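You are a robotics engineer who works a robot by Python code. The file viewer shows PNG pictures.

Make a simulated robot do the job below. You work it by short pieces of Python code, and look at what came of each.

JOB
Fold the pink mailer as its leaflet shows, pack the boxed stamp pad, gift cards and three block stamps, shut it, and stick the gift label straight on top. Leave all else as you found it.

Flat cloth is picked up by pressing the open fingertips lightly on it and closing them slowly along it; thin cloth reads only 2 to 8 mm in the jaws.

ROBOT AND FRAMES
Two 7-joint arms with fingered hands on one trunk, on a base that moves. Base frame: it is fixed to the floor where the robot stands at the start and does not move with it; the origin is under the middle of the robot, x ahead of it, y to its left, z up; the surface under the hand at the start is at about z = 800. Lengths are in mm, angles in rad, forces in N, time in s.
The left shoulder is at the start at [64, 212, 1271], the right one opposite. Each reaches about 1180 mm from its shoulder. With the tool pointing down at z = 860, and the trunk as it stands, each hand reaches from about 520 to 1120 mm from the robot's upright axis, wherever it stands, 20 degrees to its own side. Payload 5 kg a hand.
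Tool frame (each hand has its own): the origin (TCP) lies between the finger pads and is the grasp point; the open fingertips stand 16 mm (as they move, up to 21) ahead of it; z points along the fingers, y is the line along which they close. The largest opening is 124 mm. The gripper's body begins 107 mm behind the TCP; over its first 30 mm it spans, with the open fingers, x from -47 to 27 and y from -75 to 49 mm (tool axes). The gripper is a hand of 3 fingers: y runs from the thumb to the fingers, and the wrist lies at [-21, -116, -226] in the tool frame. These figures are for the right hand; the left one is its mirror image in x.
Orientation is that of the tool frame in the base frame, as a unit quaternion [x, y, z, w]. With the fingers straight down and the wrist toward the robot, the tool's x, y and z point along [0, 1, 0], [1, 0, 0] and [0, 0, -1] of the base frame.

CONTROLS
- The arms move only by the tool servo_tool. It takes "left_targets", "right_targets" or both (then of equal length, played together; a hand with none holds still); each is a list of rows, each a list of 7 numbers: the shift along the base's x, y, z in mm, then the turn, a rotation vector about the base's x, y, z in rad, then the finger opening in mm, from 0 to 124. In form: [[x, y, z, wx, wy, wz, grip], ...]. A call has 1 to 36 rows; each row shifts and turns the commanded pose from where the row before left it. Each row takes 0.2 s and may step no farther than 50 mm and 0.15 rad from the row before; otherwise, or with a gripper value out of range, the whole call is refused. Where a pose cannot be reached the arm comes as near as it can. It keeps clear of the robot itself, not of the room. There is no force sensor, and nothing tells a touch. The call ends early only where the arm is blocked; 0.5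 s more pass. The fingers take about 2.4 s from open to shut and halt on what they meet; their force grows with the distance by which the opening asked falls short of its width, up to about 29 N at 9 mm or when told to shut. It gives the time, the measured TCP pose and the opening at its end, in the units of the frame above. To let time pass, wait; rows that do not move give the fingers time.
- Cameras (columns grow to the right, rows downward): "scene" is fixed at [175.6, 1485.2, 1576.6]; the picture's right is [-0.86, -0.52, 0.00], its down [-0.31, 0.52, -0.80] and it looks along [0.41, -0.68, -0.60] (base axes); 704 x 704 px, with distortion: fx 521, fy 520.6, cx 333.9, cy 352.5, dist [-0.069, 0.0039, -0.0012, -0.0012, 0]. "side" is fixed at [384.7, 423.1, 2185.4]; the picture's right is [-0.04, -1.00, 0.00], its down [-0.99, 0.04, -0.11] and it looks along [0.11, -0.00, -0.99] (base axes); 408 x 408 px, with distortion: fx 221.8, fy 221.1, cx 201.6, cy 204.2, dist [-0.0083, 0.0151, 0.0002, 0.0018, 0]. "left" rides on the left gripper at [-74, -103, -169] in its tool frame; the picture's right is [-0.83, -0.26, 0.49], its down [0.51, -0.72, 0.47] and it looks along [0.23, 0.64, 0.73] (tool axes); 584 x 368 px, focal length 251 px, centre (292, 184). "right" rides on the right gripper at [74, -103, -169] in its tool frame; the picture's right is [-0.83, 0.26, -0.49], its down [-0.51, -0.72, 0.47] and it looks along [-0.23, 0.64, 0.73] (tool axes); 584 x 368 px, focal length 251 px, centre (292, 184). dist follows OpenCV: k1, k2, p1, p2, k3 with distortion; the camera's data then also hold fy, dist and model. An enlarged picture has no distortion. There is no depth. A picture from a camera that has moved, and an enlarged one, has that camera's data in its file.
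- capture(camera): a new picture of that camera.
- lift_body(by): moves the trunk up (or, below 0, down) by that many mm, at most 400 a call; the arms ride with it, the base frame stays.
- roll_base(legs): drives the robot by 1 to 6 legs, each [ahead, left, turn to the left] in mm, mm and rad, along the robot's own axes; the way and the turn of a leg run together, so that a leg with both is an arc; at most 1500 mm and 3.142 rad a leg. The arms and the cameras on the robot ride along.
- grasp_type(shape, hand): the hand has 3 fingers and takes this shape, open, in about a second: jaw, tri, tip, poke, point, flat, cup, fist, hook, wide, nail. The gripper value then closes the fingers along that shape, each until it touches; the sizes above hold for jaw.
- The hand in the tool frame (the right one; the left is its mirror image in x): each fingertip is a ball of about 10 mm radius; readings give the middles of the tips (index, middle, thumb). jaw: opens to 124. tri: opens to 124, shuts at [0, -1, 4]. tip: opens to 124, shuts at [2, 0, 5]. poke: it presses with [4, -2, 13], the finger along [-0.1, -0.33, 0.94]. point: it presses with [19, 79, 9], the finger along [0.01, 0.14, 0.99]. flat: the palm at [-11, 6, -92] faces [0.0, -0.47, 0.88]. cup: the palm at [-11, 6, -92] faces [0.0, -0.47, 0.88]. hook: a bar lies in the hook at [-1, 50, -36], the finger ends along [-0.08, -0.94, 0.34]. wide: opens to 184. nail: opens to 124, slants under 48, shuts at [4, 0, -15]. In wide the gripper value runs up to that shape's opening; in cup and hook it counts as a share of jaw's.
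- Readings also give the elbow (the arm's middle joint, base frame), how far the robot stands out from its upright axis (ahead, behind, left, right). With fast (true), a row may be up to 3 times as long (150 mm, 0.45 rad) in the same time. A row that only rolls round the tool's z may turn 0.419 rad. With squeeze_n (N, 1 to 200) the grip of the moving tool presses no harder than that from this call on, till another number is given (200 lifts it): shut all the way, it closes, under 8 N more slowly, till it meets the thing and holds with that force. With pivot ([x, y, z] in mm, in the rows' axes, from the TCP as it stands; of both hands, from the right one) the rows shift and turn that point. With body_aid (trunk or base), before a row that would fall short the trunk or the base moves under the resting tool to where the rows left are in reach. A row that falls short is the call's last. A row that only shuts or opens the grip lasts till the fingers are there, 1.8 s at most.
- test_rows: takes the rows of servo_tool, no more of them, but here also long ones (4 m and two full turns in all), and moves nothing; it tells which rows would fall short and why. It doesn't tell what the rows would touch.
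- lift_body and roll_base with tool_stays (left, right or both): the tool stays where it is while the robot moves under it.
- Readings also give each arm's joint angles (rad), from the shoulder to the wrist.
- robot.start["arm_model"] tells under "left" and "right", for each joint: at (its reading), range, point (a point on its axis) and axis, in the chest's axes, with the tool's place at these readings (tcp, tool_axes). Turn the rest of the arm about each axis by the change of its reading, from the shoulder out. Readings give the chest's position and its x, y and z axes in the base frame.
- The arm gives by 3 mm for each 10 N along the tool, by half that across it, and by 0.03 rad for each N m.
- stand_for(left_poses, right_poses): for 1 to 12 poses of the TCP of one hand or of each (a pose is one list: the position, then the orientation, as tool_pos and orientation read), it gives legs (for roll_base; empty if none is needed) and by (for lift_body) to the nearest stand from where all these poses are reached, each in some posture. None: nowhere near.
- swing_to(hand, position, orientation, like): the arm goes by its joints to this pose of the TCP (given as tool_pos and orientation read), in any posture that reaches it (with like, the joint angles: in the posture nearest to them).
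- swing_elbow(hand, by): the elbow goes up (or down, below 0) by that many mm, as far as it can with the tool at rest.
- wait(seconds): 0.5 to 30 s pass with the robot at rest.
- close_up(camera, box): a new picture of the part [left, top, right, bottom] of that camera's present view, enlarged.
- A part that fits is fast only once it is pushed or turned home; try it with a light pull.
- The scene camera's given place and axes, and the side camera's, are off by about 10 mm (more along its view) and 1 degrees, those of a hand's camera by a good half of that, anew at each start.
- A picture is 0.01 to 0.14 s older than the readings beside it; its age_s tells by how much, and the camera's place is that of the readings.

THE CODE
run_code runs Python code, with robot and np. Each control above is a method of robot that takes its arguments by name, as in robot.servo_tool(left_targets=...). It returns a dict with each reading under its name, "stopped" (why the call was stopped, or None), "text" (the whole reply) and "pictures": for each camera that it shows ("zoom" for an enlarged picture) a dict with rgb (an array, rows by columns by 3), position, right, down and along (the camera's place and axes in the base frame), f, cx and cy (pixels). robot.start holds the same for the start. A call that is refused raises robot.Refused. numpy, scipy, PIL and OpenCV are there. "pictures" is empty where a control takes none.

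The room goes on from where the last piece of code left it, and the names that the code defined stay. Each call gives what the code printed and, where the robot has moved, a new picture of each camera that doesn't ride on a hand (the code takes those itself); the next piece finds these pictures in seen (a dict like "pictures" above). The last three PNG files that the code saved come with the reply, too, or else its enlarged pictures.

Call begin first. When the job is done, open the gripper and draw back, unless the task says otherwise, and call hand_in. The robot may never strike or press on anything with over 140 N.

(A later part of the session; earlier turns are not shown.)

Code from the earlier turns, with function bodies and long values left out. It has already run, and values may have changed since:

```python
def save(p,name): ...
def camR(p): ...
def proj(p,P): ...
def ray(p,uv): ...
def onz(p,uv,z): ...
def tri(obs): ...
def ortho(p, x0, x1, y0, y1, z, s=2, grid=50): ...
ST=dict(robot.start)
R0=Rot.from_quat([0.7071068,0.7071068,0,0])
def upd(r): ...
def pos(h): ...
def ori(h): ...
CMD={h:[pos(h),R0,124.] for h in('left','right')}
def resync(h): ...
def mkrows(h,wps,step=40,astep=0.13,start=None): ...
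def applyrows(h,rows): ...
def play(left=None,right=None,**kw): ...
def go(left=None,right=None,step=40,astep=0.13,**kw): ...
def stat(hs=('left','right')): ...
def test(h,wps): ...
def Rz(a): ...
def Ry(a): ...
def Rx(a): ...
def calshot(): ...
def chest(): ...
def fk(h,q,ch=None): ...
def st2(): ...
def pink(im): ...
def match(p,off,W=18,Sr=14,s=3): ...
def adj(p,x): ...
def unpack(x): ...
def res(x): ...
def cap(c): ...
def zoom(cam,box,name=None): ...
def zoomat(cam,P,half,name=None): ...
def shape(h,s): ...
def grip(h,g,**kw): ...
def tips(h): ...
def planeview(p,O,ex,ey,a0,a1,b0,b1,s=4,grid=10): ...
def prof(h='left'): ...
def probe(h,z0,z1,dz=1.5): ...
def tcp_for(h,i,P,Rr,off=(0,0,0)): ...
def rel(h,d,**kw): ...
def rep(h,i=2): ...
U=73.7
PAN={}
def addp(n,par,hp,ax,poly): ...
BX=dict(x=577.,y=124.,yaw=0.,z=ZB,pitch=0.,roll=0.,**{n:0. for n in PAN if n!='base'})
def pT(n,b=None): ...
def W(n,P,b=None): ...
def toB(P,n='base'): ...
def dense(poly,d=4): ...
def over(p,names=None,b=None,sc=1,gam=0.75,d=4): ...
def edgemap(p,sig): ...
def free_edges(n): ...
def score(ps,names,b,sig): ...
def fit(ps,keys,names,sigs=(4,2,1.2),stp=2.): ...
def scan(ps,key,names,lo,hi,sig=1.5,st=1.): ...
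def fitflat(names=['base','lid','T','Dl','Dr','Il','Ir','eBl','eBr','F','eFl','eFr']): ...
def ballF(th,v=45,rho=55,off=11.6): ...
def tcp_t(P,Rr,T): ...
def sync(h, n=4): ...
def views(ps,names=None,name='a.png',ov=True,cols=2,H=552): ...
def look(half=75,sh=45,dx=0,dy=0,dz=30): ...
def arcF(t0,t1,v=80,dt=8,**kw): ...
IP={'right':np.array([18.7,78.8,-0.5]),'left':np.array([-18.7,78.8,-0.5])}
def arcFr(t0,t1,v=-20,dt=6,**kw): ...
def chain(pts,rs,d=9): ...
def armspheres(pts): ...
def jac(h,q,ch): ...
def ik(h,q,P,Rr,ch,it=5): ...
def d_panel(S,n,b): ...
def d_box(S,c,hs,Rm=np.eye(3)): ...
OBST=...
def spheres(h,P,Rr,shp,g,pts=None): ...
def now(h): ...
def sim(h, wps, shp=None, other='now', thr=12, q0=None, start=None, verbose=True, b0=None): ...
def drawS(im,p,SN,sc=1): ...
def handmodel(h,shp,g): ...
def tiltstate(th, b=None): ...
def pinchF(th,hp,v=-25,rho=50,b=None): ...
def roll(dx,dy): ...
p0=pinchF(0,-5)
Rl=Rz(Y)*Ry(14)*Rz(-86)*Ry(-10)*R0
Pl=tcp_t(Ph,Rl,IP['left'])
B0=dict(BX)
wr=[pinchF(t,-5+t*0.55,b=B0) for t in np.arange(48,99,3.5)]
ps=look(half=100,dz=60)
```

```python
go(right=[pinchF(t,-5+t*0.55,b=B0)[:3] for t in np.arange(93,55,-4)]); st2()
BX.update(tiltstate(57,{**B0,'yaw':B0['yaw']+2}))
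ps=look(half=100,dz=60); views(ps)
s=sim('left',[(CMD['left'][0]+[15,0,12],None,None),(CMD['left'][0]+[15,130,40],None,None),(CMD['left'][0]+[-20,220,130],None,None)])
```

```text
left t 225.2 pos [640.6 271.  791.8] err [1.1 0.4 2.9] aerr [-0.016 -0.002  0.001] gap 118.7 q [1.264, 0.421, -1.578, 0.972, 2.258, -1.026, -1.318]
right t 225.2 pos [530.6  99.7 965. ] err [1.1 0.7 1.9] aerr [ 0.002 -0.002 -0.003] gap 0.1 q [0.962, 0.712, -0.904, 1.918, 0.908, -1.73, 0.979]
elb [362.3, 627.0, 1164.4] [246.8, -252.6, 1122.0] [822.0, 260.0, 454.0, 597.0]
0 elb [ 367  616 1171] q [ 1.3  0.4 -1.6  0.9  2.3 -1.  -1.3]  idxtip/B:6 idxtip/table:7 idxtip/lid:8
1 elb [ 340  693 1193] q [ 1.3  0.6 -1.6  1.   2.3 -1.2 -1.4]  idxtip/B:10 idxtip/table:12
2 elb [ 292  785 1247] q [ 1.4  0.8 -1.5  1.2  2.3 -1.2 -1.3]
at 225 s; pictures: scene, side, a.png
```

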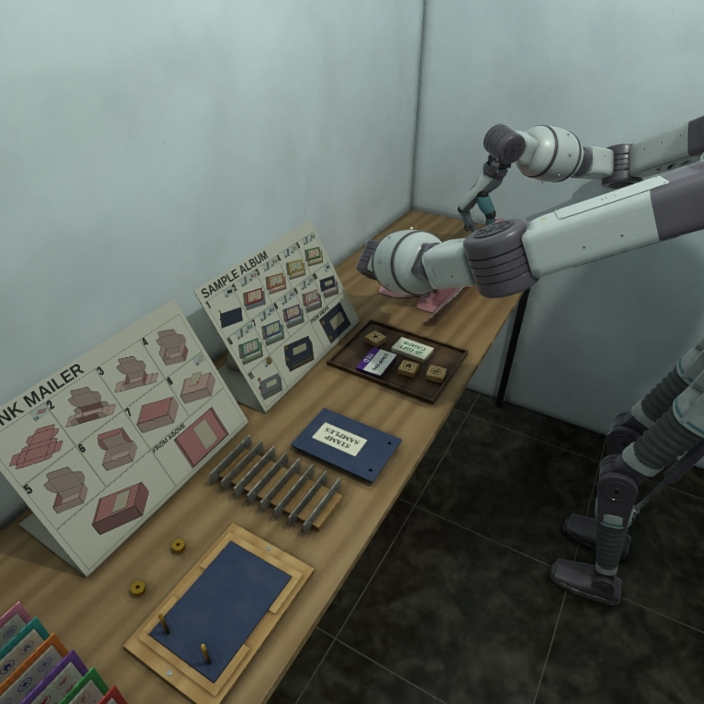

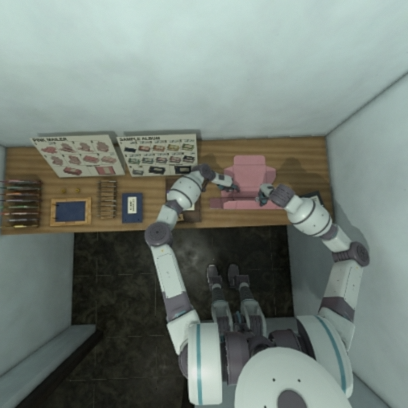

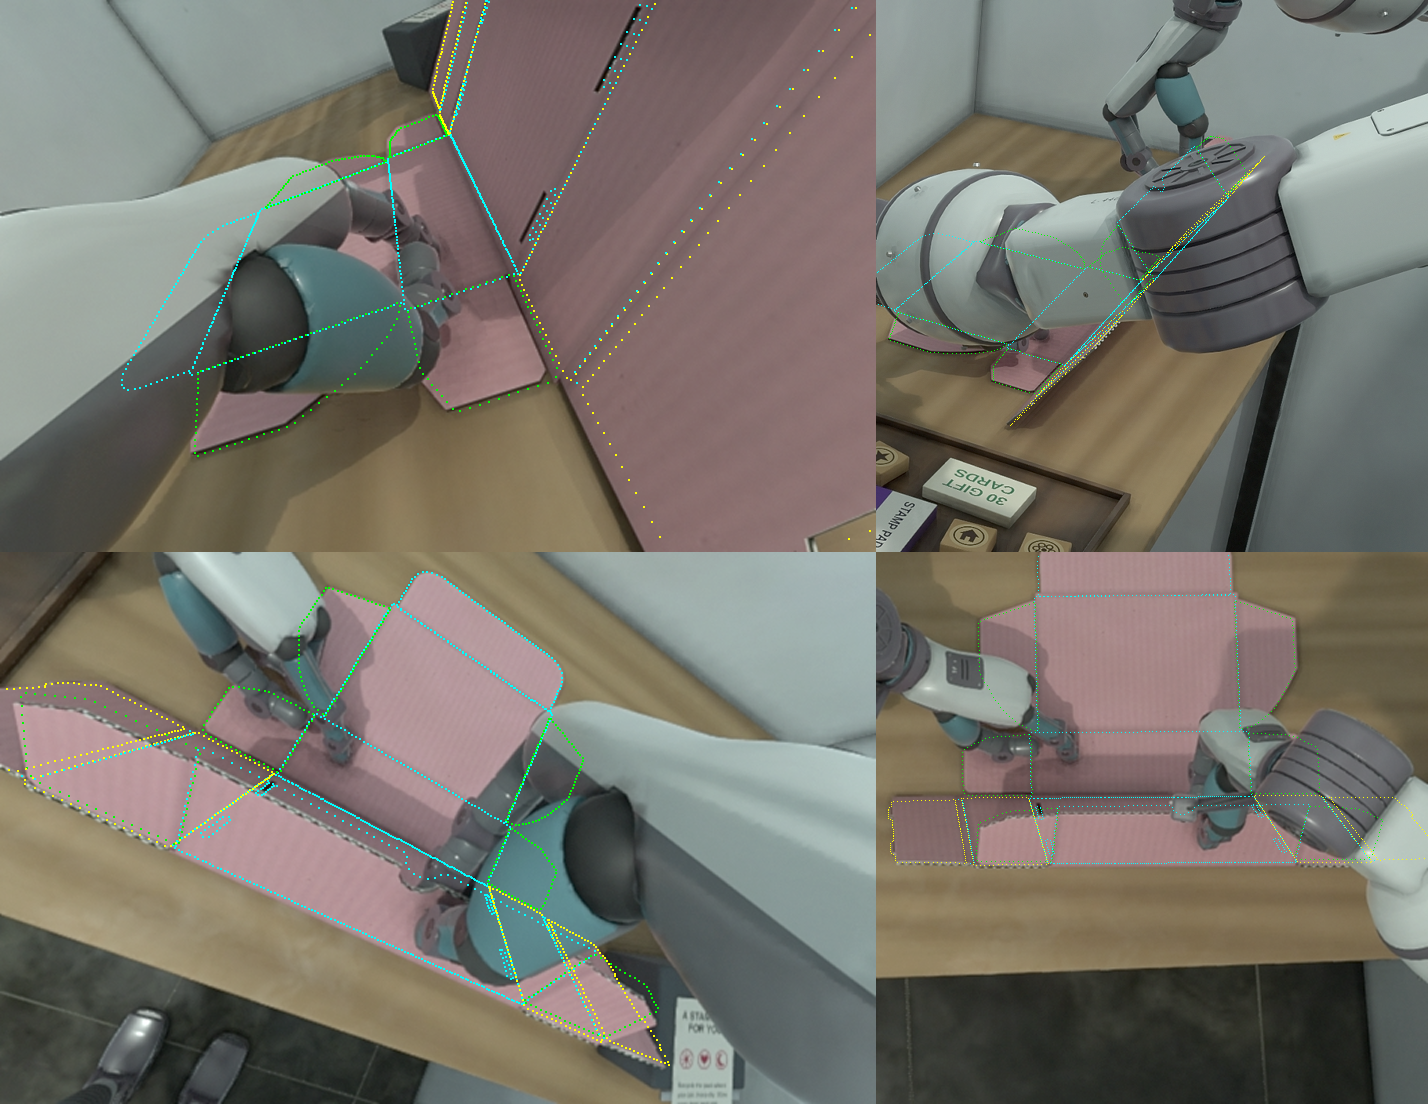

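```python
def elbow(h,by):
    r=upd(robot.swing_elbow(hand=h,by=by)); print(h,'elbow',ST[h+'_elbow'],ST[h+'_joint angles'])
elbow('right',-90)
go(left=[(CMD['left'][0]+[15,0,12],None,None),(CMD['left'][0]+[15,130,40],None,None),(CMD['left'][0]+[-20,250,150],None,None)],step=25)
for ts in (np.arange(53,28,-4),np.arange(25,0,-4)):
    go(right=[pinchF(t,-5+t*0.55,b=B0)[:3] for t in ts]); print(ST['right_elbow'])
    if ST['right_elbow'][1]<-230: elbow('right',-60)
go(right=[(pinchF(0,-5,b=B0)[0]+[0,0,1],pinchF(0,-5,b=B0)[1],0)])
grip('right',40)
BX.update(B0); BX['B']=50
ps=look(half=100,dz=60)
fit(ps,['x','y','yaw'],['base','Il','Ir','Sl','Sr']); scan(ps,'B',['lid','T','Dl','Dr','eBl','eBr'],10,90); scan(ps,'F',['F','eFl','eFr'],40,120); views(ps); st2()
```

```text
right elbow [219.6, -190.0, 1041.2] [0.763, 0.541, -0.604, 1.913, 0.709, -1.906, 0.799]
[135.6, -245.0, 1028.9]
right elbow [102.6, -192.8, 975.1] [0.442, 0.538, -0.513, 2.206, 0.349, -1.773, 0.771]
[-10.6, -221.5, 968.9]
{'x': np.float64(501.0), 'y': np.float64(132.3), 'yaw': np.float64(0.2)} score 2.481
B 48.0 [(48.0, 2.04), (65.0, 0.91), (31.0, 0.88)]
F 73.0 [(73.0, 2.12), (61.0, 1.46), (92.0, 1.44)]
left t 237.0 pos [618.8 522.  940.6] err [-0.7  1.4  1.7] aerr [ 0.001 -0.002  0.001] gap 0.0 q [1.396, 0.846, -1.534, 1.216, 2.304, -1.267, -1.344]
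right t 237.0 pos [418.  108.7 851.2] err [ 1.8  2.  -0.5] aerr [0.003 0.002 0.003] gap 37.7 q [0.161, 0.616, -0.597, 2.29, -0.049, -1.401, 0.892]
elb [282.9, 797.3, 1253.9] [-11.5, -221.5, 967.4] [795.0, 260.0, 624.0, 564.0]
at 237 s; pictures: scene, side, a.png
```

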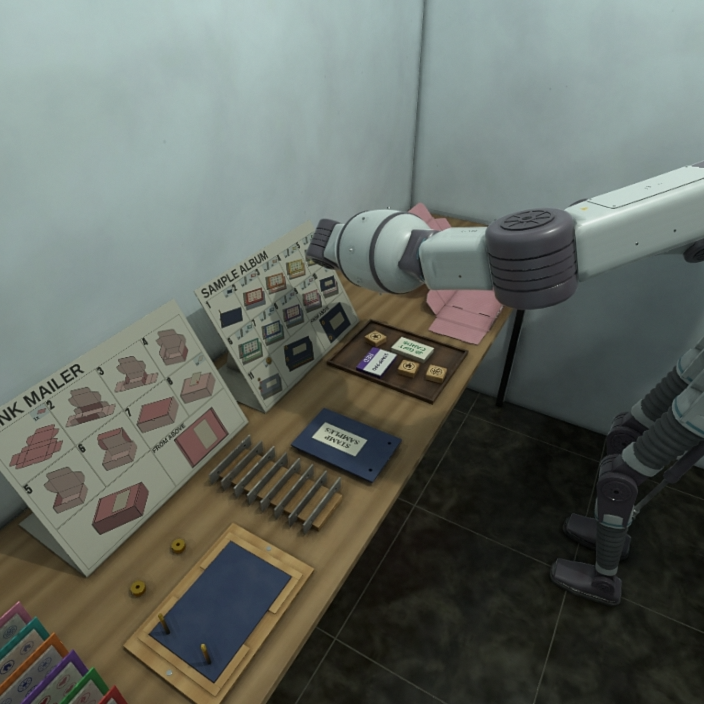

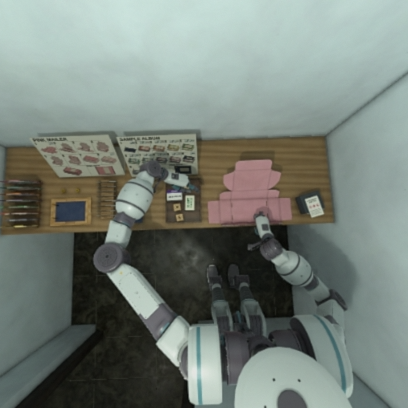

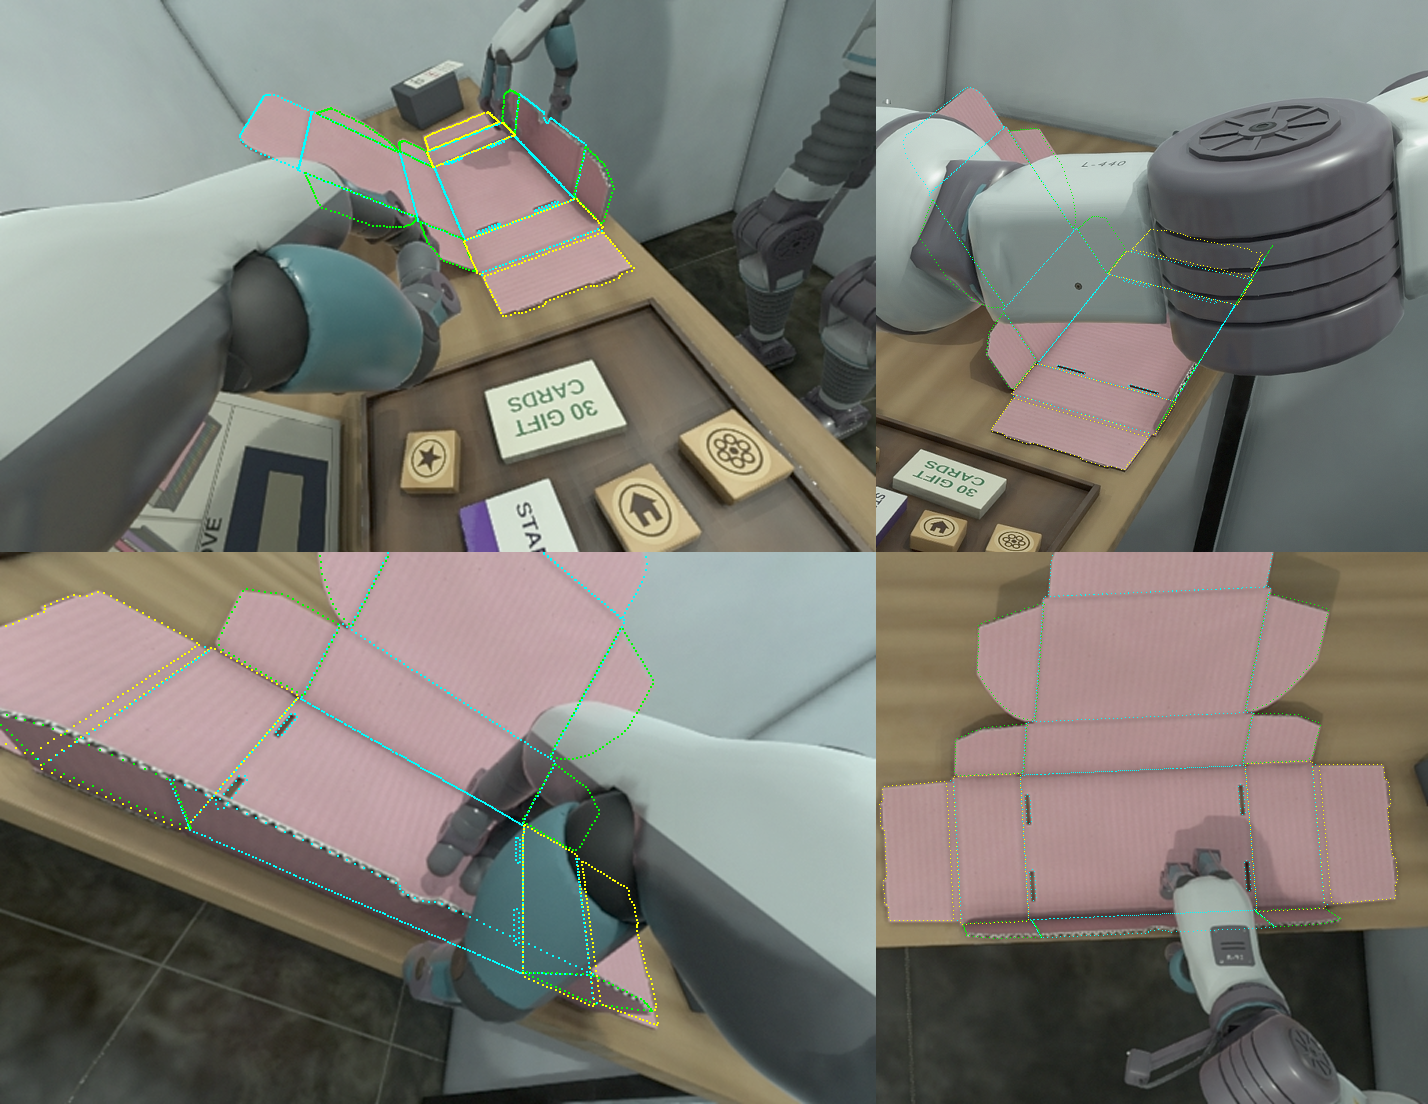

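```python
def clear(h,P,Rr,shp,g,b,q,O=None,skip=('idxtip',),detail=False):
    ch=chest(); q1,pts,e=ik(h,q,P,Rr,ch,it=25)
    S,N=spheres(h,P,Rr,shp,g,pts); m=~np.isin(N,skip); S=S[m]; N=N[m]
    Ds={n:d_panel(S,n,b) for n in PAN}; Ds.update({n:d_box(S,*o) for n,o in OBST.items()})
    if O is not None: Ds['other']=(np.linalg.norm(S[:,None,:3]-O[0][None,:,:3],axis=2)-O[0][None,:,3]).min(1)-S[:,3]-8
    sc=np.where(np.isin(N,['idx','th','mid']),1.,np.where(N=='arm',0.3,0.5))
    best=min(((d*sc).min(),n,N[(d*sc).argmin()]) for n,d in Ds.items())
    return best,e,q1
def ballP(n,loc,th,b=None,key=None): return W(n,loc,{**(b or BX),(key or n):th})
def Rl3(roll,yaw,pitch): return Rz(BX['yaw'])*Ry(roll)*Rz(yaw)*Ry(pitch)*R0
elbow('right',-35)
Ph=W('base',[-22,-15,0]); Rh0=Rz(BX['yaw'])*Ry(-5)*R0
sr=sim('right',[([pos('right')[0],pos('right')[1],910],None,40),([Ph[0],Ph[1],910],Rh0,0),([Ph[0],Ph[1],818],Rh0,0,),([Ph[0],Ph[1],818],Rh0,0,{'B':100}),([Ph[0],Ph[1],818],Rh0,0,{'B':108})],'jaw')
q=ST['left_joint angles']
for th,rho,v in((45,85,70),(70,75,60),(90,60,50),(110,60,40),(135,58,30)):
    res=[]
    for ro in(-15,0,15,30,45):
        for ya in(-105,-90,-75):
            for pi in(-45,-30,-15):
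                Rr=Rl3(ro,ya,pi); P=tcp_t(ballP('B',[U+rho,v,-11.6],th),Rr,IP['left'])
                c,e,q1=clear('left',P,Rr,'point',0,{**BX,'B':th},q,sr['S'] if th<111 else None)
                if e<0.01: res.append((round(c[0],1),ro,ya,pi,c[1],str(c[2]),round(q1[3],2)))
    print(th,sorted(res,reverse=True)[:6])
```

```text
right elbow [-47.6, -172.8, 940.4] [0.075, 0.496, -0.475, 2.29, -0.077, -1.393, 0.738]
0 elb [ -20 -172  940] q [ 0.1  0.5 -0.5  2.4 -0.  -1.5  0.7]  thtip/F:8
1 elb [  34 -163  942] q [ 0.3  0.5 -0.5  2.3  0.1 -1.5  0.6]  
2 elb [  -4 -161  937] q [ 0.2  0.5 -0.5  2.1 -0.  -1.3  0.7]  idxtip/base:1 midtip/base:1 thtip/base:2 idxtip/table:3 midtip/table:3 thtip/table:3
3 elb [  -4 -161  937] q [ 0.2  0.5 -0.5  2.1 -0.  -1.3  0.7]  idxtip/base:1 midtip/base:1 thtip/base:2 idxtip/table:3 midtip/table:3 thtip/table:3
4 elb [  -4 -161  937] q [ 0.2  0.5 -0.5  2.1 -0.  -1.3  0.7]  idxtip/base:1 midtip/base:1 thtip/base:2 idxtip/table:3 midtip/table:3 thtip/table:3 mid/lid:12
45 [(np.float64(-6.5), 45, -90, -30, 'Dl', 'th', np.float64(0.43)), (np.float64(-7.4), 30, -90, -30, 'Dl', 'th', np.float64(0.69)), (np.float64(-8.4), 45, -75, -15, 'Dl', 'idx', np.float64(0.83)), (np.float64(-9.2), -15, -90, -15, 'lid', 'idx', np.float64(1.36)), (np.float64(-9.6), 15, -90, -45, 'Dl', 'idx', np.float64(0.72)), (np.float64(-10.1), 15, -75, -15, 'Dl', 'mid', np.float64(1.27))]
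70 [(np.float64(2.3), 15, -105, -30, 'album', 'wrist', np.float64(0.63)), (np.float64(2.0), 45, -90, -15, 'album', 'wrist', np.float64(0.62)), (np.float64(1.9), 15, -105, -15, 'lid', 'idx', np.float64(0.8)), (np.float64(-0.3), 0, -105, -45, 'album', 'wrist', np.float64(0.55)), (np.float64(-0.6), 0, -105, -30, 'lid', 'idx', np.float64(0.88)), (np.float64(-1.5), -15, -105, -45, 'lid', 'idx', np.float64(0.76))]
90 [(np.float64(6.1), 15, -105, -15, 'lid', 'thtip', np.float64(0.92)), (np.float64(5.9), 45, -90, -15, 'lid', 'thtip', np.float64(0.77)), (np.float64(5.0), 15, -105, -30, 'B', 'thtip', np.float64(0.77)), (np.float64(4.8), 30, -105, -15, 'album', 'arm', np.float64(0.59)), (np.float64(3.9), 0, -105, -30, 'lid', 'thtip', np.float64(0.99)), (np.float64(3.3), 0, -105, -15, 'lid', 'idx', np.float64(1.17))]
110 [(np.float64(10.6), 30, -105, -15, 'lid', 'thtip', np.float64(0.75)), (np.float64(9.0), 15, -105, -15, 'lid', 'thtip', np.float64(1.02)), (np.float64(8.8), 45, -90, -15, 'lid', 'thtip', np.float64(0.89)), (np.float64(6.9), 0, -105, -15, 'lid', 'thtip', np.float64(1.25)), (np.float64(6.7), 30, -90, -15, 'lid', 'thtip', np.float64(1.11)), (np.float64(6.1), 45, -75, -15, 'lid', 'thtip', np.float64(1.21))]
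135 [(np.float64(11.5), 30, -105, -15, 'B', 'thtip', np.float64(0.84)), (np.float64(11.2), 15, -105, -15, 'B', 'thtip', np.float64(1.1)), (np.float64(11.0), 45, -75, -15, 'lid', 'thtip', np.float64(1.27)), (np.float64(11.0), 45, -90, -15, 'B', 'thtip', np.float64(0.97)), (np.float64(10.1), 0, -105, -15, 'lid', 'thtip', np.float64(1.31)), (np.float64(9.9), 30, -90, -15, 'lid', 'thtip', np.float64(1.18))]
at 238 s; pictures: scene, side
```

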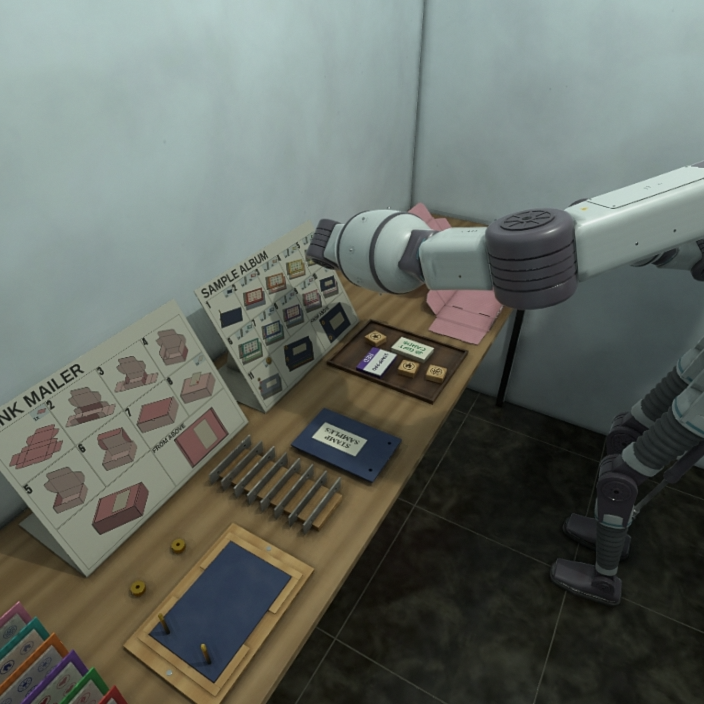

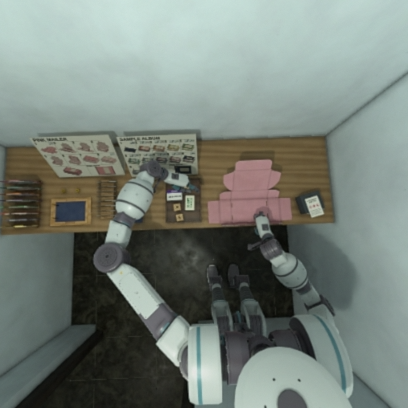

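```python
RB=Rl3(18,-102,-14)
def pB(th,rho,v,Rr=None,b=None):
    Rr=Rr or RB; return (tcp_t(ballP('B',[U+rho,v,-11.6],th,b),Rr,IP['left']),Rr,0,{'B':max(th,48)})
s0=pB(22,100,70)
wl=[(np.array([610,470,930.]),Rl3(14,-90,-10),0),(s0[0]+[-10,130,25],RB,0),s0,pB(45,75,60),pB(60,65,55),pB(80,60,50),pB(100,58,45)]
sl=sim('left',wl,'point',other=sr['S'])
sl2=sim('left',[pB(120,58,40),pB(138,58,40)],'point',other=None,q0=sl['q'],start=sl['st'],b0=sl['b'])
print(test('left',[w[:3] for w in wl+[pB(138,58,40)]]))
```

```text
0 elb [ 289  789 1251] q [ 1.4  0.8 -1.5  1.3  2.3 -1.2 -1.3]  
1 elb [ 392  522 1174] q [ 1.3  0.2 -1.5  0.2  2.4 -1.7 -1.8] IKERR 0.016 wrist/album:-19 arm/album:-8
2 elb [ 391  451 1163] q [ 1.3  0.  -1.1  0.2  2.  -1.6 -1.7] IKERR 0.035 wrist/album:-37 arm/album:-14 palm/album:8
3 elb [ 391  440 1165] q [ 1.3  0.  -1.1  0.1  2.  -1.6 -1.7] IKERR 0.035 wrist/album:-17 palm/Dl:-13 arm/album:-11 idx/Dl:-9 idx/lid:-7 thtip/Dl:-2 thtip/lid:-1 th/Dl:-0 idxtip/lid:2
4 elb [ 390  435 1163] q [ 1.3  0.  -1.5  0.1  2.3 -1.6 -1.7] IKERR 0.068 arm/album:-4 thtip/lid:-1 idx/lid:-1 idxtip/lid:-0 thtip/Dl:-0 idxtip/B:-0 th/Dl:2 palm/Dl:3 idx/Dl:3
5 elb [ 388  429 1160] q [ 1.3  0.  -1.7  0.1  2.6 -1.6 -1.7] IKERR 0.105 idxtip/B:-0 arm/album:1 idxtip/lid:2 idx/lid:5 idx/B:7 thtip/lid:7 thtip/Dl:9 th/Dl:11
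6 elb [ 384  417 1154] q [ 1.3 -0.  -1.9  0.1  2.8 -1.7 -1.7] IKERR 0.137 idxtip/B:-0 idxtip/lid:4 arm/album:7 idx/lid:10 idx/B:10
0 elb [ 372  386 1139] q [ 1.2 -0.1 -1.9  0.   2.8 -1.7 -1.8] IKERR 0.141 idxtip/B:0 idxtip/lid:4
1 elb [ 366  383 1130] q [ 1.2 -0.1 -2.   0.   2.8 -1.7 -1.8] IKERR 0.159 idxtip/B:0 idxtip/lid:4
left hand would fall short: row 2, 3 (row 2: the arm is stretched; short by 6.0 mm and 0.017 rad; another posture of the arm reaches the last pose; with body_aid the robot looks for a place from which the rows are in reach)
left fingertips at the last pose, as now bent (base frame): [[541.0, 174.0, 849.0], [604.0, 266.0, 877.0], [552.0, 220.0, 869.0]]
at 238 s; pictures: scene, side
```

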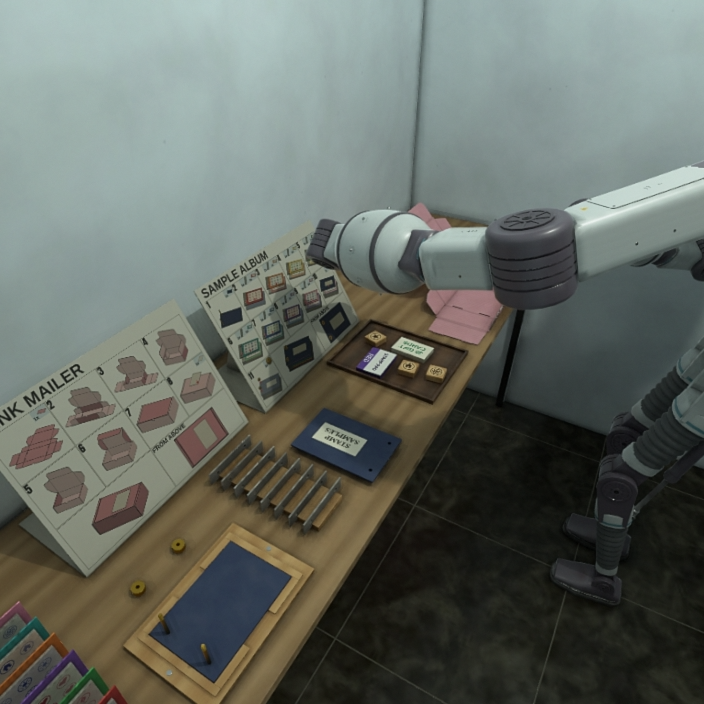

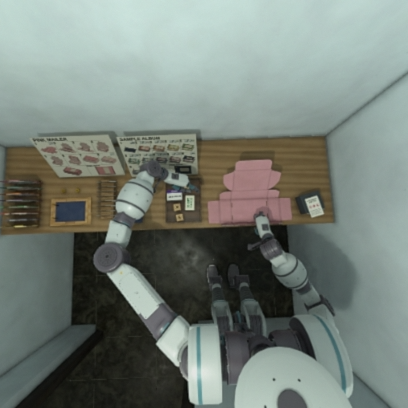

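```python
def moveblank(h,x,y,yaw,step=10):
    R1=Rz(yaw-BX['yaw']); c0=np.array([BX['x'],BX['y'],0]); c1=np.array([x,y,0]); n=int(max(np.linalg.norm(c1-c0)/step,abs(yaw-BX['yaw'])/2.5,1))+1
    P0,Rr0=CMD[h][0].copy(),CMD[h][1]; w=[]
    for f in np.linspace(0,1,n+1)[1:]:
        Rf=Rz((yaw-BX['yaw'])*f); w.append((Rf.apply(P0-c0)+c0+(c1-c0)*f,Rf*Rr0,CMD[h][2]))
    s=sim(h,[w[-1]+(dict(x=x,y=y,yaw=yaw),)]); t=test(h,[w[len(w)//2],w[-1]])
    if 'every row' not in t: print(t); return False
    go(**{h:w}); BX.update(x=x,y=y,yaw=yaw); return True
p0=pinchF(0,-5); go(right=[(p0[0],p0[1],30)]); play(right=[[0]*6+[0]],squeeze_n=10); rel('right',[0,0,1.5])
moveblank('right',474,140,15); rel('right',[0,0,-1]); grip('right',40)
def refit(keys=('B','F'),half=100,ps=None,show=True,sh=45):
    ps=ps or look(half=half,dz=50,sh=sh)
    fit(ps,['x','y','yaw'],['base','Il','Ir','Sl','Sr'])
    for k in keys:
        names=[n for n in PAN if k in anc(n)]
        scan(ps,k,names,BX[k]-25,BX[k]+25)
    if show: views(ps)
    return ps
def anc(n): return [n]+(anc(PAN[n]['par']) if PAN[n]['par'] else [])
ps=refit(); st2()
```

```text
0 elb [ -52 -258  994] q [ 0.   0.7 -0.5  2.3  0.2 -1.2  0.6]  midtip/F:-4 idxtip/F:-4 thtip/F:-2 th/F:1 idx/F:5
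{'x': np.float64(474.8), 'y': np.float64(133.6), 'yaw': np.float64(11.0)} score 2.616
B 49.0 [(49.0, 2.15), (36.0, 1.0), (31.0, 0.9)]
F 72.0 [(72.0, 2.34), (94.0, 1.7), (87.0, 1.58)]
left t 245.0 pos [618.8 522.  940.6] err [-0.7  1.4  1.7] aerr [ 0.001 -0.002  0.001] gap 0.0 q [1.398, 0.846, -1.534, 1.216, 2.304, -1.267, -1.342]
right t 245.0 pos [396.   93.7 852.1] err [1.6 0.9 1.6] aerr [ 0.001 -0.004 -0.002] gap 40.6 q [0.049, 0.698, -0.461, 2.316, 0.194, -1.166, 0.557]
elb [282.9, 797.3, 1253.9] [-53.3, -256.0, 993.0] [795.0, 260.0, 624.0, 599.0]
at 245 s; pictures: scene, side, a.png
```

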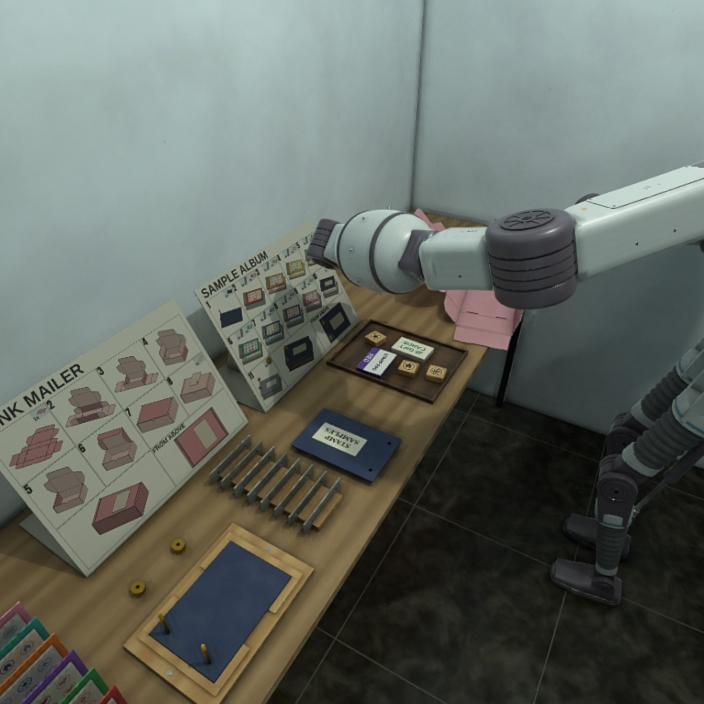

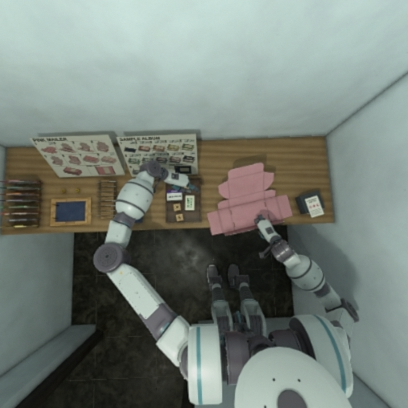

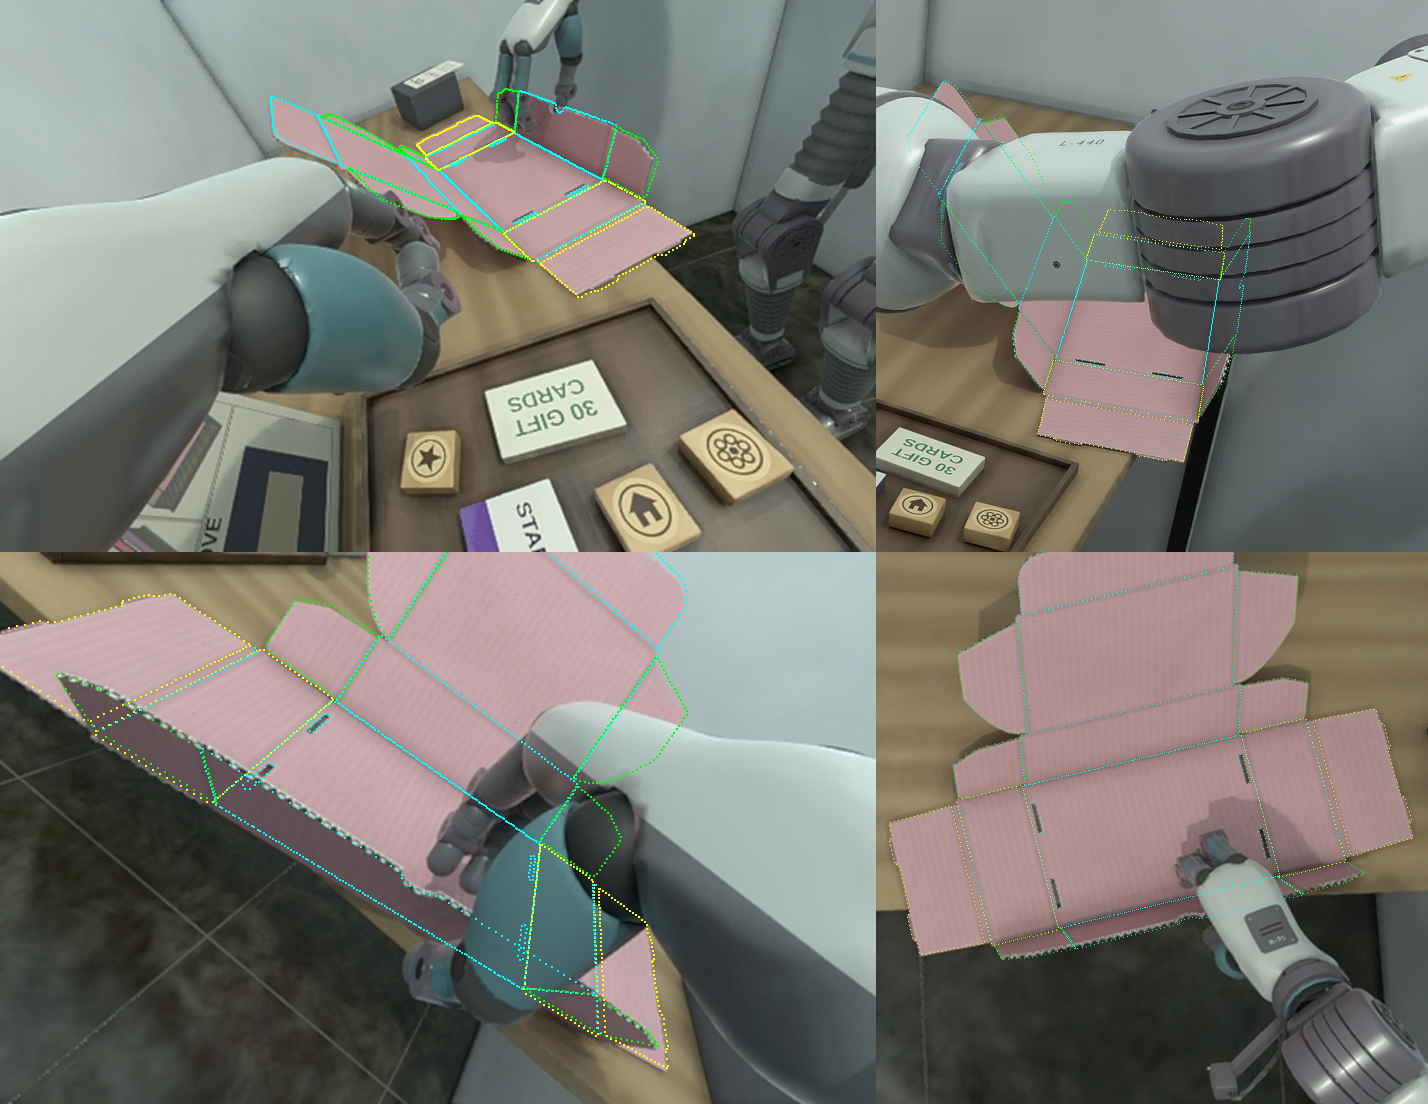

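```python
Ph=W('base',[-20,35,0]); Rh0=Rz(BX['yaw']-5)*Ry(-5)*R0
wr=[([pos('right')[0]+8,pos('right')[1],905],Rh0,40),([Ph[0],Ph[1],905],Rh0,0),([Ph[0],Ph[1],830],Rh0,0,)]
sr=sim('right',wr,'jaw')
go(right=wr[:2]); grip('right',0,squeeze_n=200); go(right=wr[2:]); go(right=[([Ph[0],Ph[1],814],)],step=8); rep('right',0)
RB=Rl3(16,-100,-14)
s0=pB(24,98,72)
wl=[(np.array([590,470,920.]),Rl3(14,-100,-12),0),(s0[0]+[-30,110,20],RB,0),s0,pB(45,75,60),pB(60,65,55),pB(80,60,50),pB(100,58,45)]
sl=sim('left',wl,'point')
sl2=sim('left',[pB(120,58,40),pB(138,58,40)],'point',other=None,q0=sl['q'],start=sl['st'],b0=sl['b'])
print(test('left',[w[:3] for w in wl]))
```

```text
0 elb [ -32 -229  972] q [ 0.1  0.6 -0.4  2.4  0.1 -1.4  0.6]  thtip/F:7
1 elb [  31 -158  939] q [ 0.3  0.5 -0.6  2.3  0.  -1.5  0.6]  
2 elb [  -1 -161  935] q [ 0.2  0.5 -0.6  2.2 -0.  -1.3  0.7]  
[448.5 164.1 814. ] err [0.5 3.3 5.6] tip [454.4 174.9 814.6] [6.9, 5.7, 5.5]
0 elb [ 267  806 1239] q [ 1.3  0.9 -1.5  1.3  2.4 -1.1 -1.3]  
1 elb [ 298  742 1179] q [ 1.2  0.7 -1.5  1.1  2.4 -1.1 -1.5]  
2 elb [ 340  661 1158] q [ 1.2  0.5 -1.5  1.   2.4 -1.1 -1.4]  
3 elb [ 330  686 1166] q [ 1.2  0.6 -1.5  1.1  2.4 -1.  -1.3]  palm/Dl:-17 idx/Dl:-12 idx/lid:-10 thtip/Dl:-4 thtip/lid:-4 th/Dl:-3 idxtip/lid:1 mid/Dl:4 idxtip/B:5
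4 elb [ 325  698 1169] q [ 1.2  0.6 -1.6  1.2  2.3 -0.9 -1.3]  thtip/lid:-3 palm/Dl:-3 thtip/Dl:-2 idx/lid:-2 th/Dl:-2 idx/Dl:-1 idxtip/lid:-1 idxtip/B:-0 idx/B:5
5 elb [ 320  709 1173] q [ 1.2  0.6 -1.6  1.3  2.3 -0.9 -1.3]  idxtip/B:-0 idxtip/lid:2 idx/lid:4 thtip/lid:5 idx/B:6 thtip/Dl:6 th/Dl:8 thtip/B:11 th/lid:11
6 elb [ 315  718 1175] q [ 1.2  0.6 -1.6  1.4  2.3 -0.9 -1.2]  idxtip/B:-0 idxtip/lid:4 idx/lid:9 idx/B:10
0 elb [ 310  723 1174] q [ 1.2  0.6 -1.6  1.4  2.3 -0.8 -1.2]  idxtip/B:0 idxtip/lid:4
1 elb [ 305  727 1170] q [ 1.2  0.7 -1.6  1.5  2.3 -0.8 -1.2]  idxtip/B:0 idxtip/lid:4
every row is in reach
left fingertips at the last pose, as now bent (base frame): [[541.0, 194.0, 861.0], [582.0, 297.0, 891.0], [541.0, 241.0, 881.0]]
at 249 s; pictures: scene, side
```

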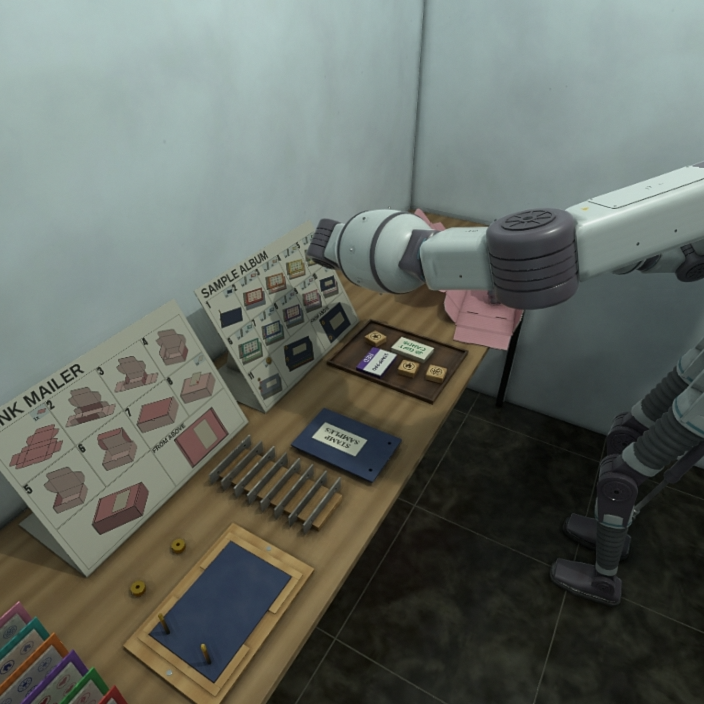

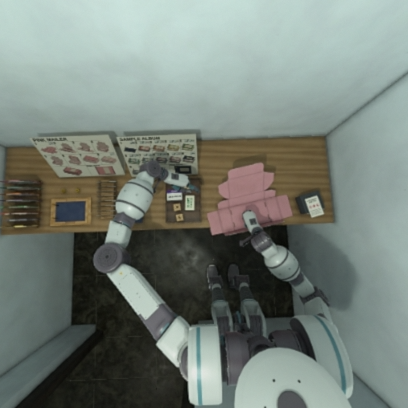

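```python
go(left=[w[:3] for w in wl[:3]],step=30); rep('left',0)
go(left=[w[:3] for w in wl[3:]],step=7); rep('left',0); BX['B']=100
ps=refit(); st2()
```

```text
[636.8 311.7 804.1] err [-0.5  0.2  1.4] tip [625.3 238.2 831.6] [-18.3, 76.8, -0.1]
[550.8 267.5 834. ] err [2.1 1.6 0.7] tip [543.4 194.7 861.1] [-17.5, 77.6, -0.4]
{'x': np.float64(475.7), 'y': np.float64(134.2), 'yaw': np.float64(11.1)} score 2.054
B 96.0 [(96.0, 1.72), (90.0, 0.98), (82.0, 0.97)]
F 74.0 [(74.0, 1.94), (71.0, 1.85), (95.0, 1.81)]
left t 255.4 pos [552.9 269.1 834.7] err [2.1 1.6 0.7] aerr [ 0.004 -0.001  0.005] gap 0.0 q [1.243, 0.634, -1.593, 1.375, 2.307, -0.85, -1.216]
right t 255.4 pos [449.3 167.4 819.5] err [0.8 3.3 5.5] aerr [ 0.001 -0.    -0.001] gap 0.1 q [0.176, 0.459, -0.581, 2.152, -0.03, -1.281, 0.649]
elb [316.2, 714.7, 1178.1] [-5.4, -155.1, 933.1] [734.0, 260.0, 549.0, 496.0]
at 255 s; pictures: scene, side, a.png
```

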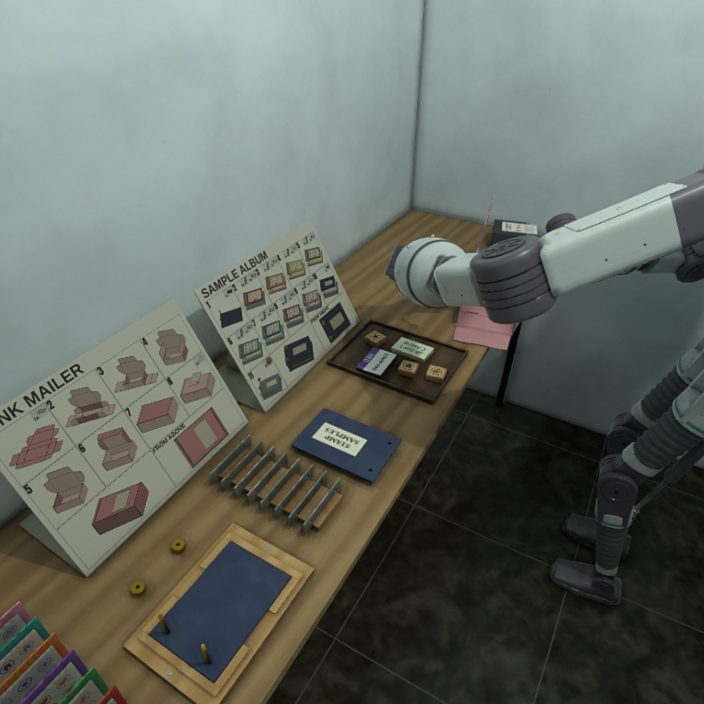

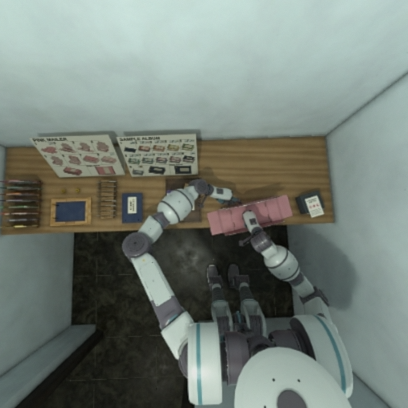

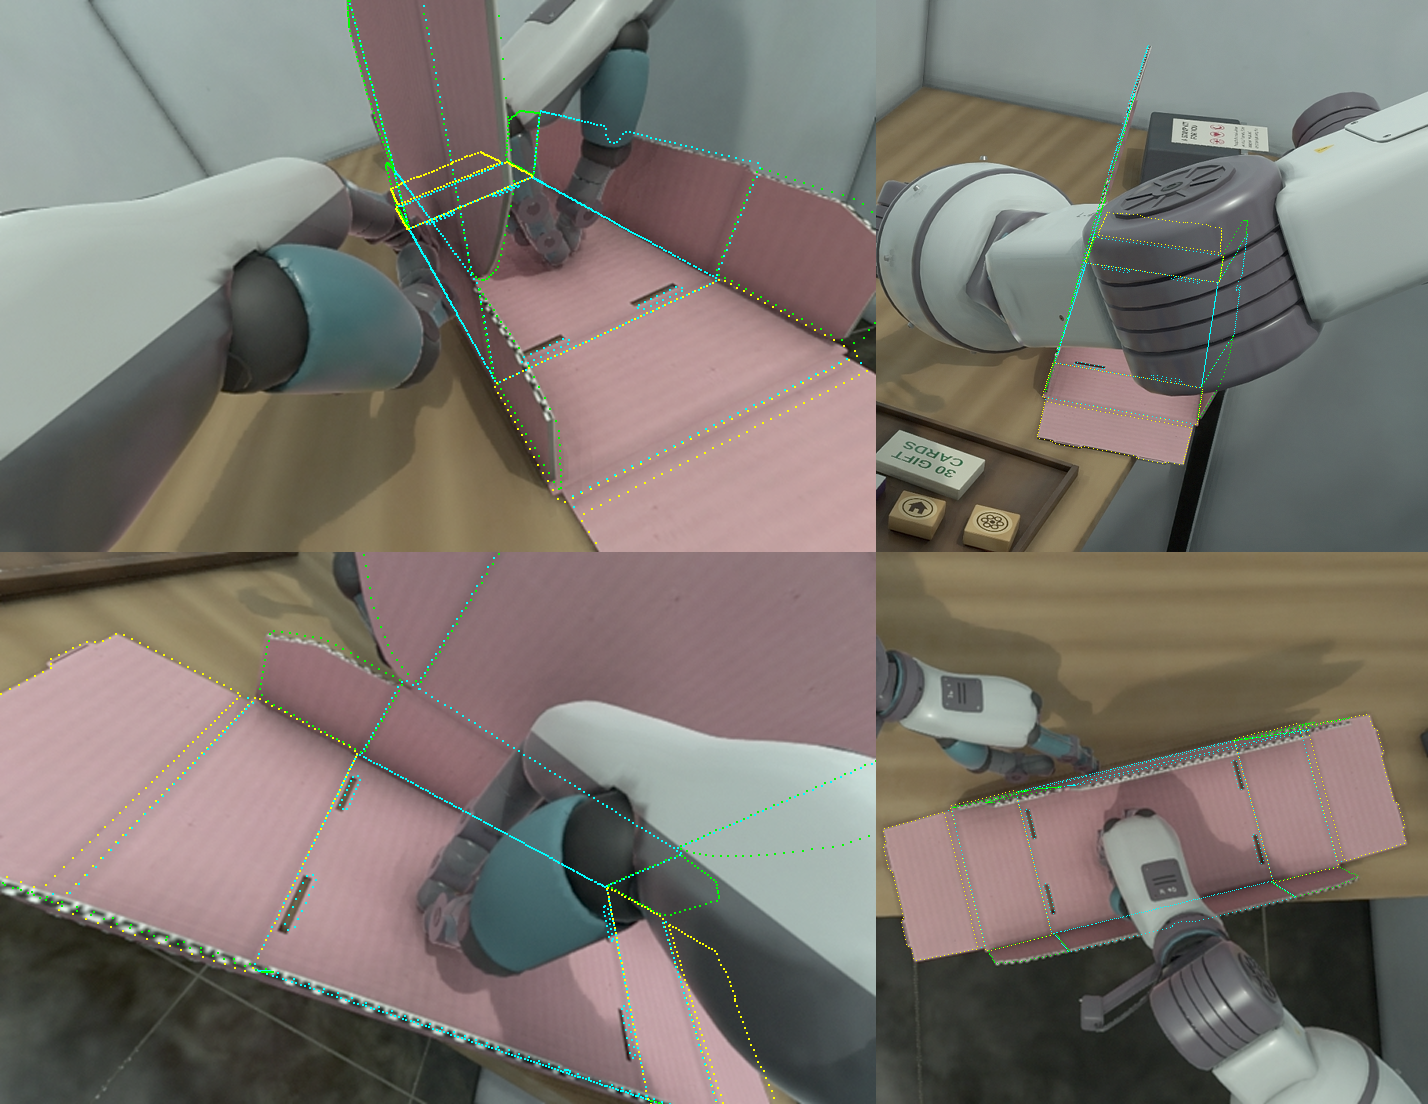

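```python
go(left=[pB(80,58,45)[:3],pB(60,62,48)[:3],pB(48,68,50)[:3]],step=10); BX['B']=58
Rst=Rz(BX['yaw']-8)*Ry(-30)*R0
def stopP(v,gap=0): return tcp_t(W('F',[-U-9,v,-10.5-gap]),Rst,IP['right'])
wr=[(CMD['right'][0]+[0,0,90],None,0),(stopP(45,25)+[0,0,110],Rst,0)]
sr=sim('right',wr,'jaw'); sr=sim('right',[(stopP(45,25),Rst,0),(stopP(45),Rst,0),(stopP(45),Rst,0,{'B':138})],'point',q0=sr['q'],start=sr['st'])
print(test('right',wr+[(stopP(45),Rst,0)]))
go(right=wr); shape('right','point'); go(right=[(stopP(45,25),Rst,0)])
ps=refit(show=False)
go(right=[(stopP(45,0.5),Rst,0)],step=8); rep('right',0)
ps=refit(); st2()
```

```text
0 elb [  28 -154  937] q [ 0.3  0.5 -0.6  2.3  0.  -1.5  0.6]  
1 elb [-244 -200 1006] q [-0.4  0.6 -0.5  2.4 -0.8 -0.8  1. ]  thtip/F:7 idxtip/F:7 midtip/F:9
0 elb [-260 -165  994] q [-0.4  0.5 -0.5  2.2 -1.  -0.6  1.2]  idxtip/F:6
1 elb [-238 -165  982] q [-0.4  0.5 -0.5  2.2 -0.9 -0.7  1.2]  idxtip/F:-1 idxtip/base:3 idx/F:6
2 elb [-238 -165  982] q [-0.4  0.5 -0.5  2.2 -0.9 -0.7  1.2]  idxtip/F:-1 idxtip/base:3 idx/F:6
every row is in reach
right fingertips at the last pose, as now bent (base frame): [[323.0, 148.0, 768.0], [320.0, 125.0, 768.0], [313.0, 138.0, 765.0]]
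{'x': np.float64(476.2), 'y': np.float64(133.7), 'yaw': np.float64(11.1)} score 2.322
B 59.0 [(59.0, 2.09), (52.0, 0.85), (47.0, 0.8)]
F 71.0 [(71.0, 2.25), (92.0, 1.92), (86.0, 1.78)]
[315.3 138.8 767.5] err [2.  1.4 0.4] tip [383.1 162.7 806. ] [19.0, 77.0, 0.3]
{'x': np.float64(479.6), 'y': np.float64(134.7), 'yaw': np.float64(10.6)} score 2.257
B 59.0 [(59.0, 2.12), (69.0, 0.87), (48.0, 0.85)]
F 72.0 [(72.0, 2.5), (92.0, 1.96), (86.0, 1.87)]
left t 264.2 pos [602.8 283.3 816.5] err [ 0.4  0.  -1.2] aerr [ 0.003  0.    -0.003] gap 119.1 q [1.222, 0.545, -1.546, 1.147, 2.344, -0.976, -1.323]
right t 264.2 pos [317.3 140.2 767.9] err [2.  1.4 0.4] aerr [-0.001  0.001 -0.002] gap 118.8 q [-0.365, 0.492, -0.539, 2.171, -0.953, -0.693, 1.213]
elb [333.0, 679.1, 1163.4] [-230.3, -168.2, 983.5] [781.0, 267.0, 510.0, 512.0]
at 264 s; pictures: scene, side, a.png
```

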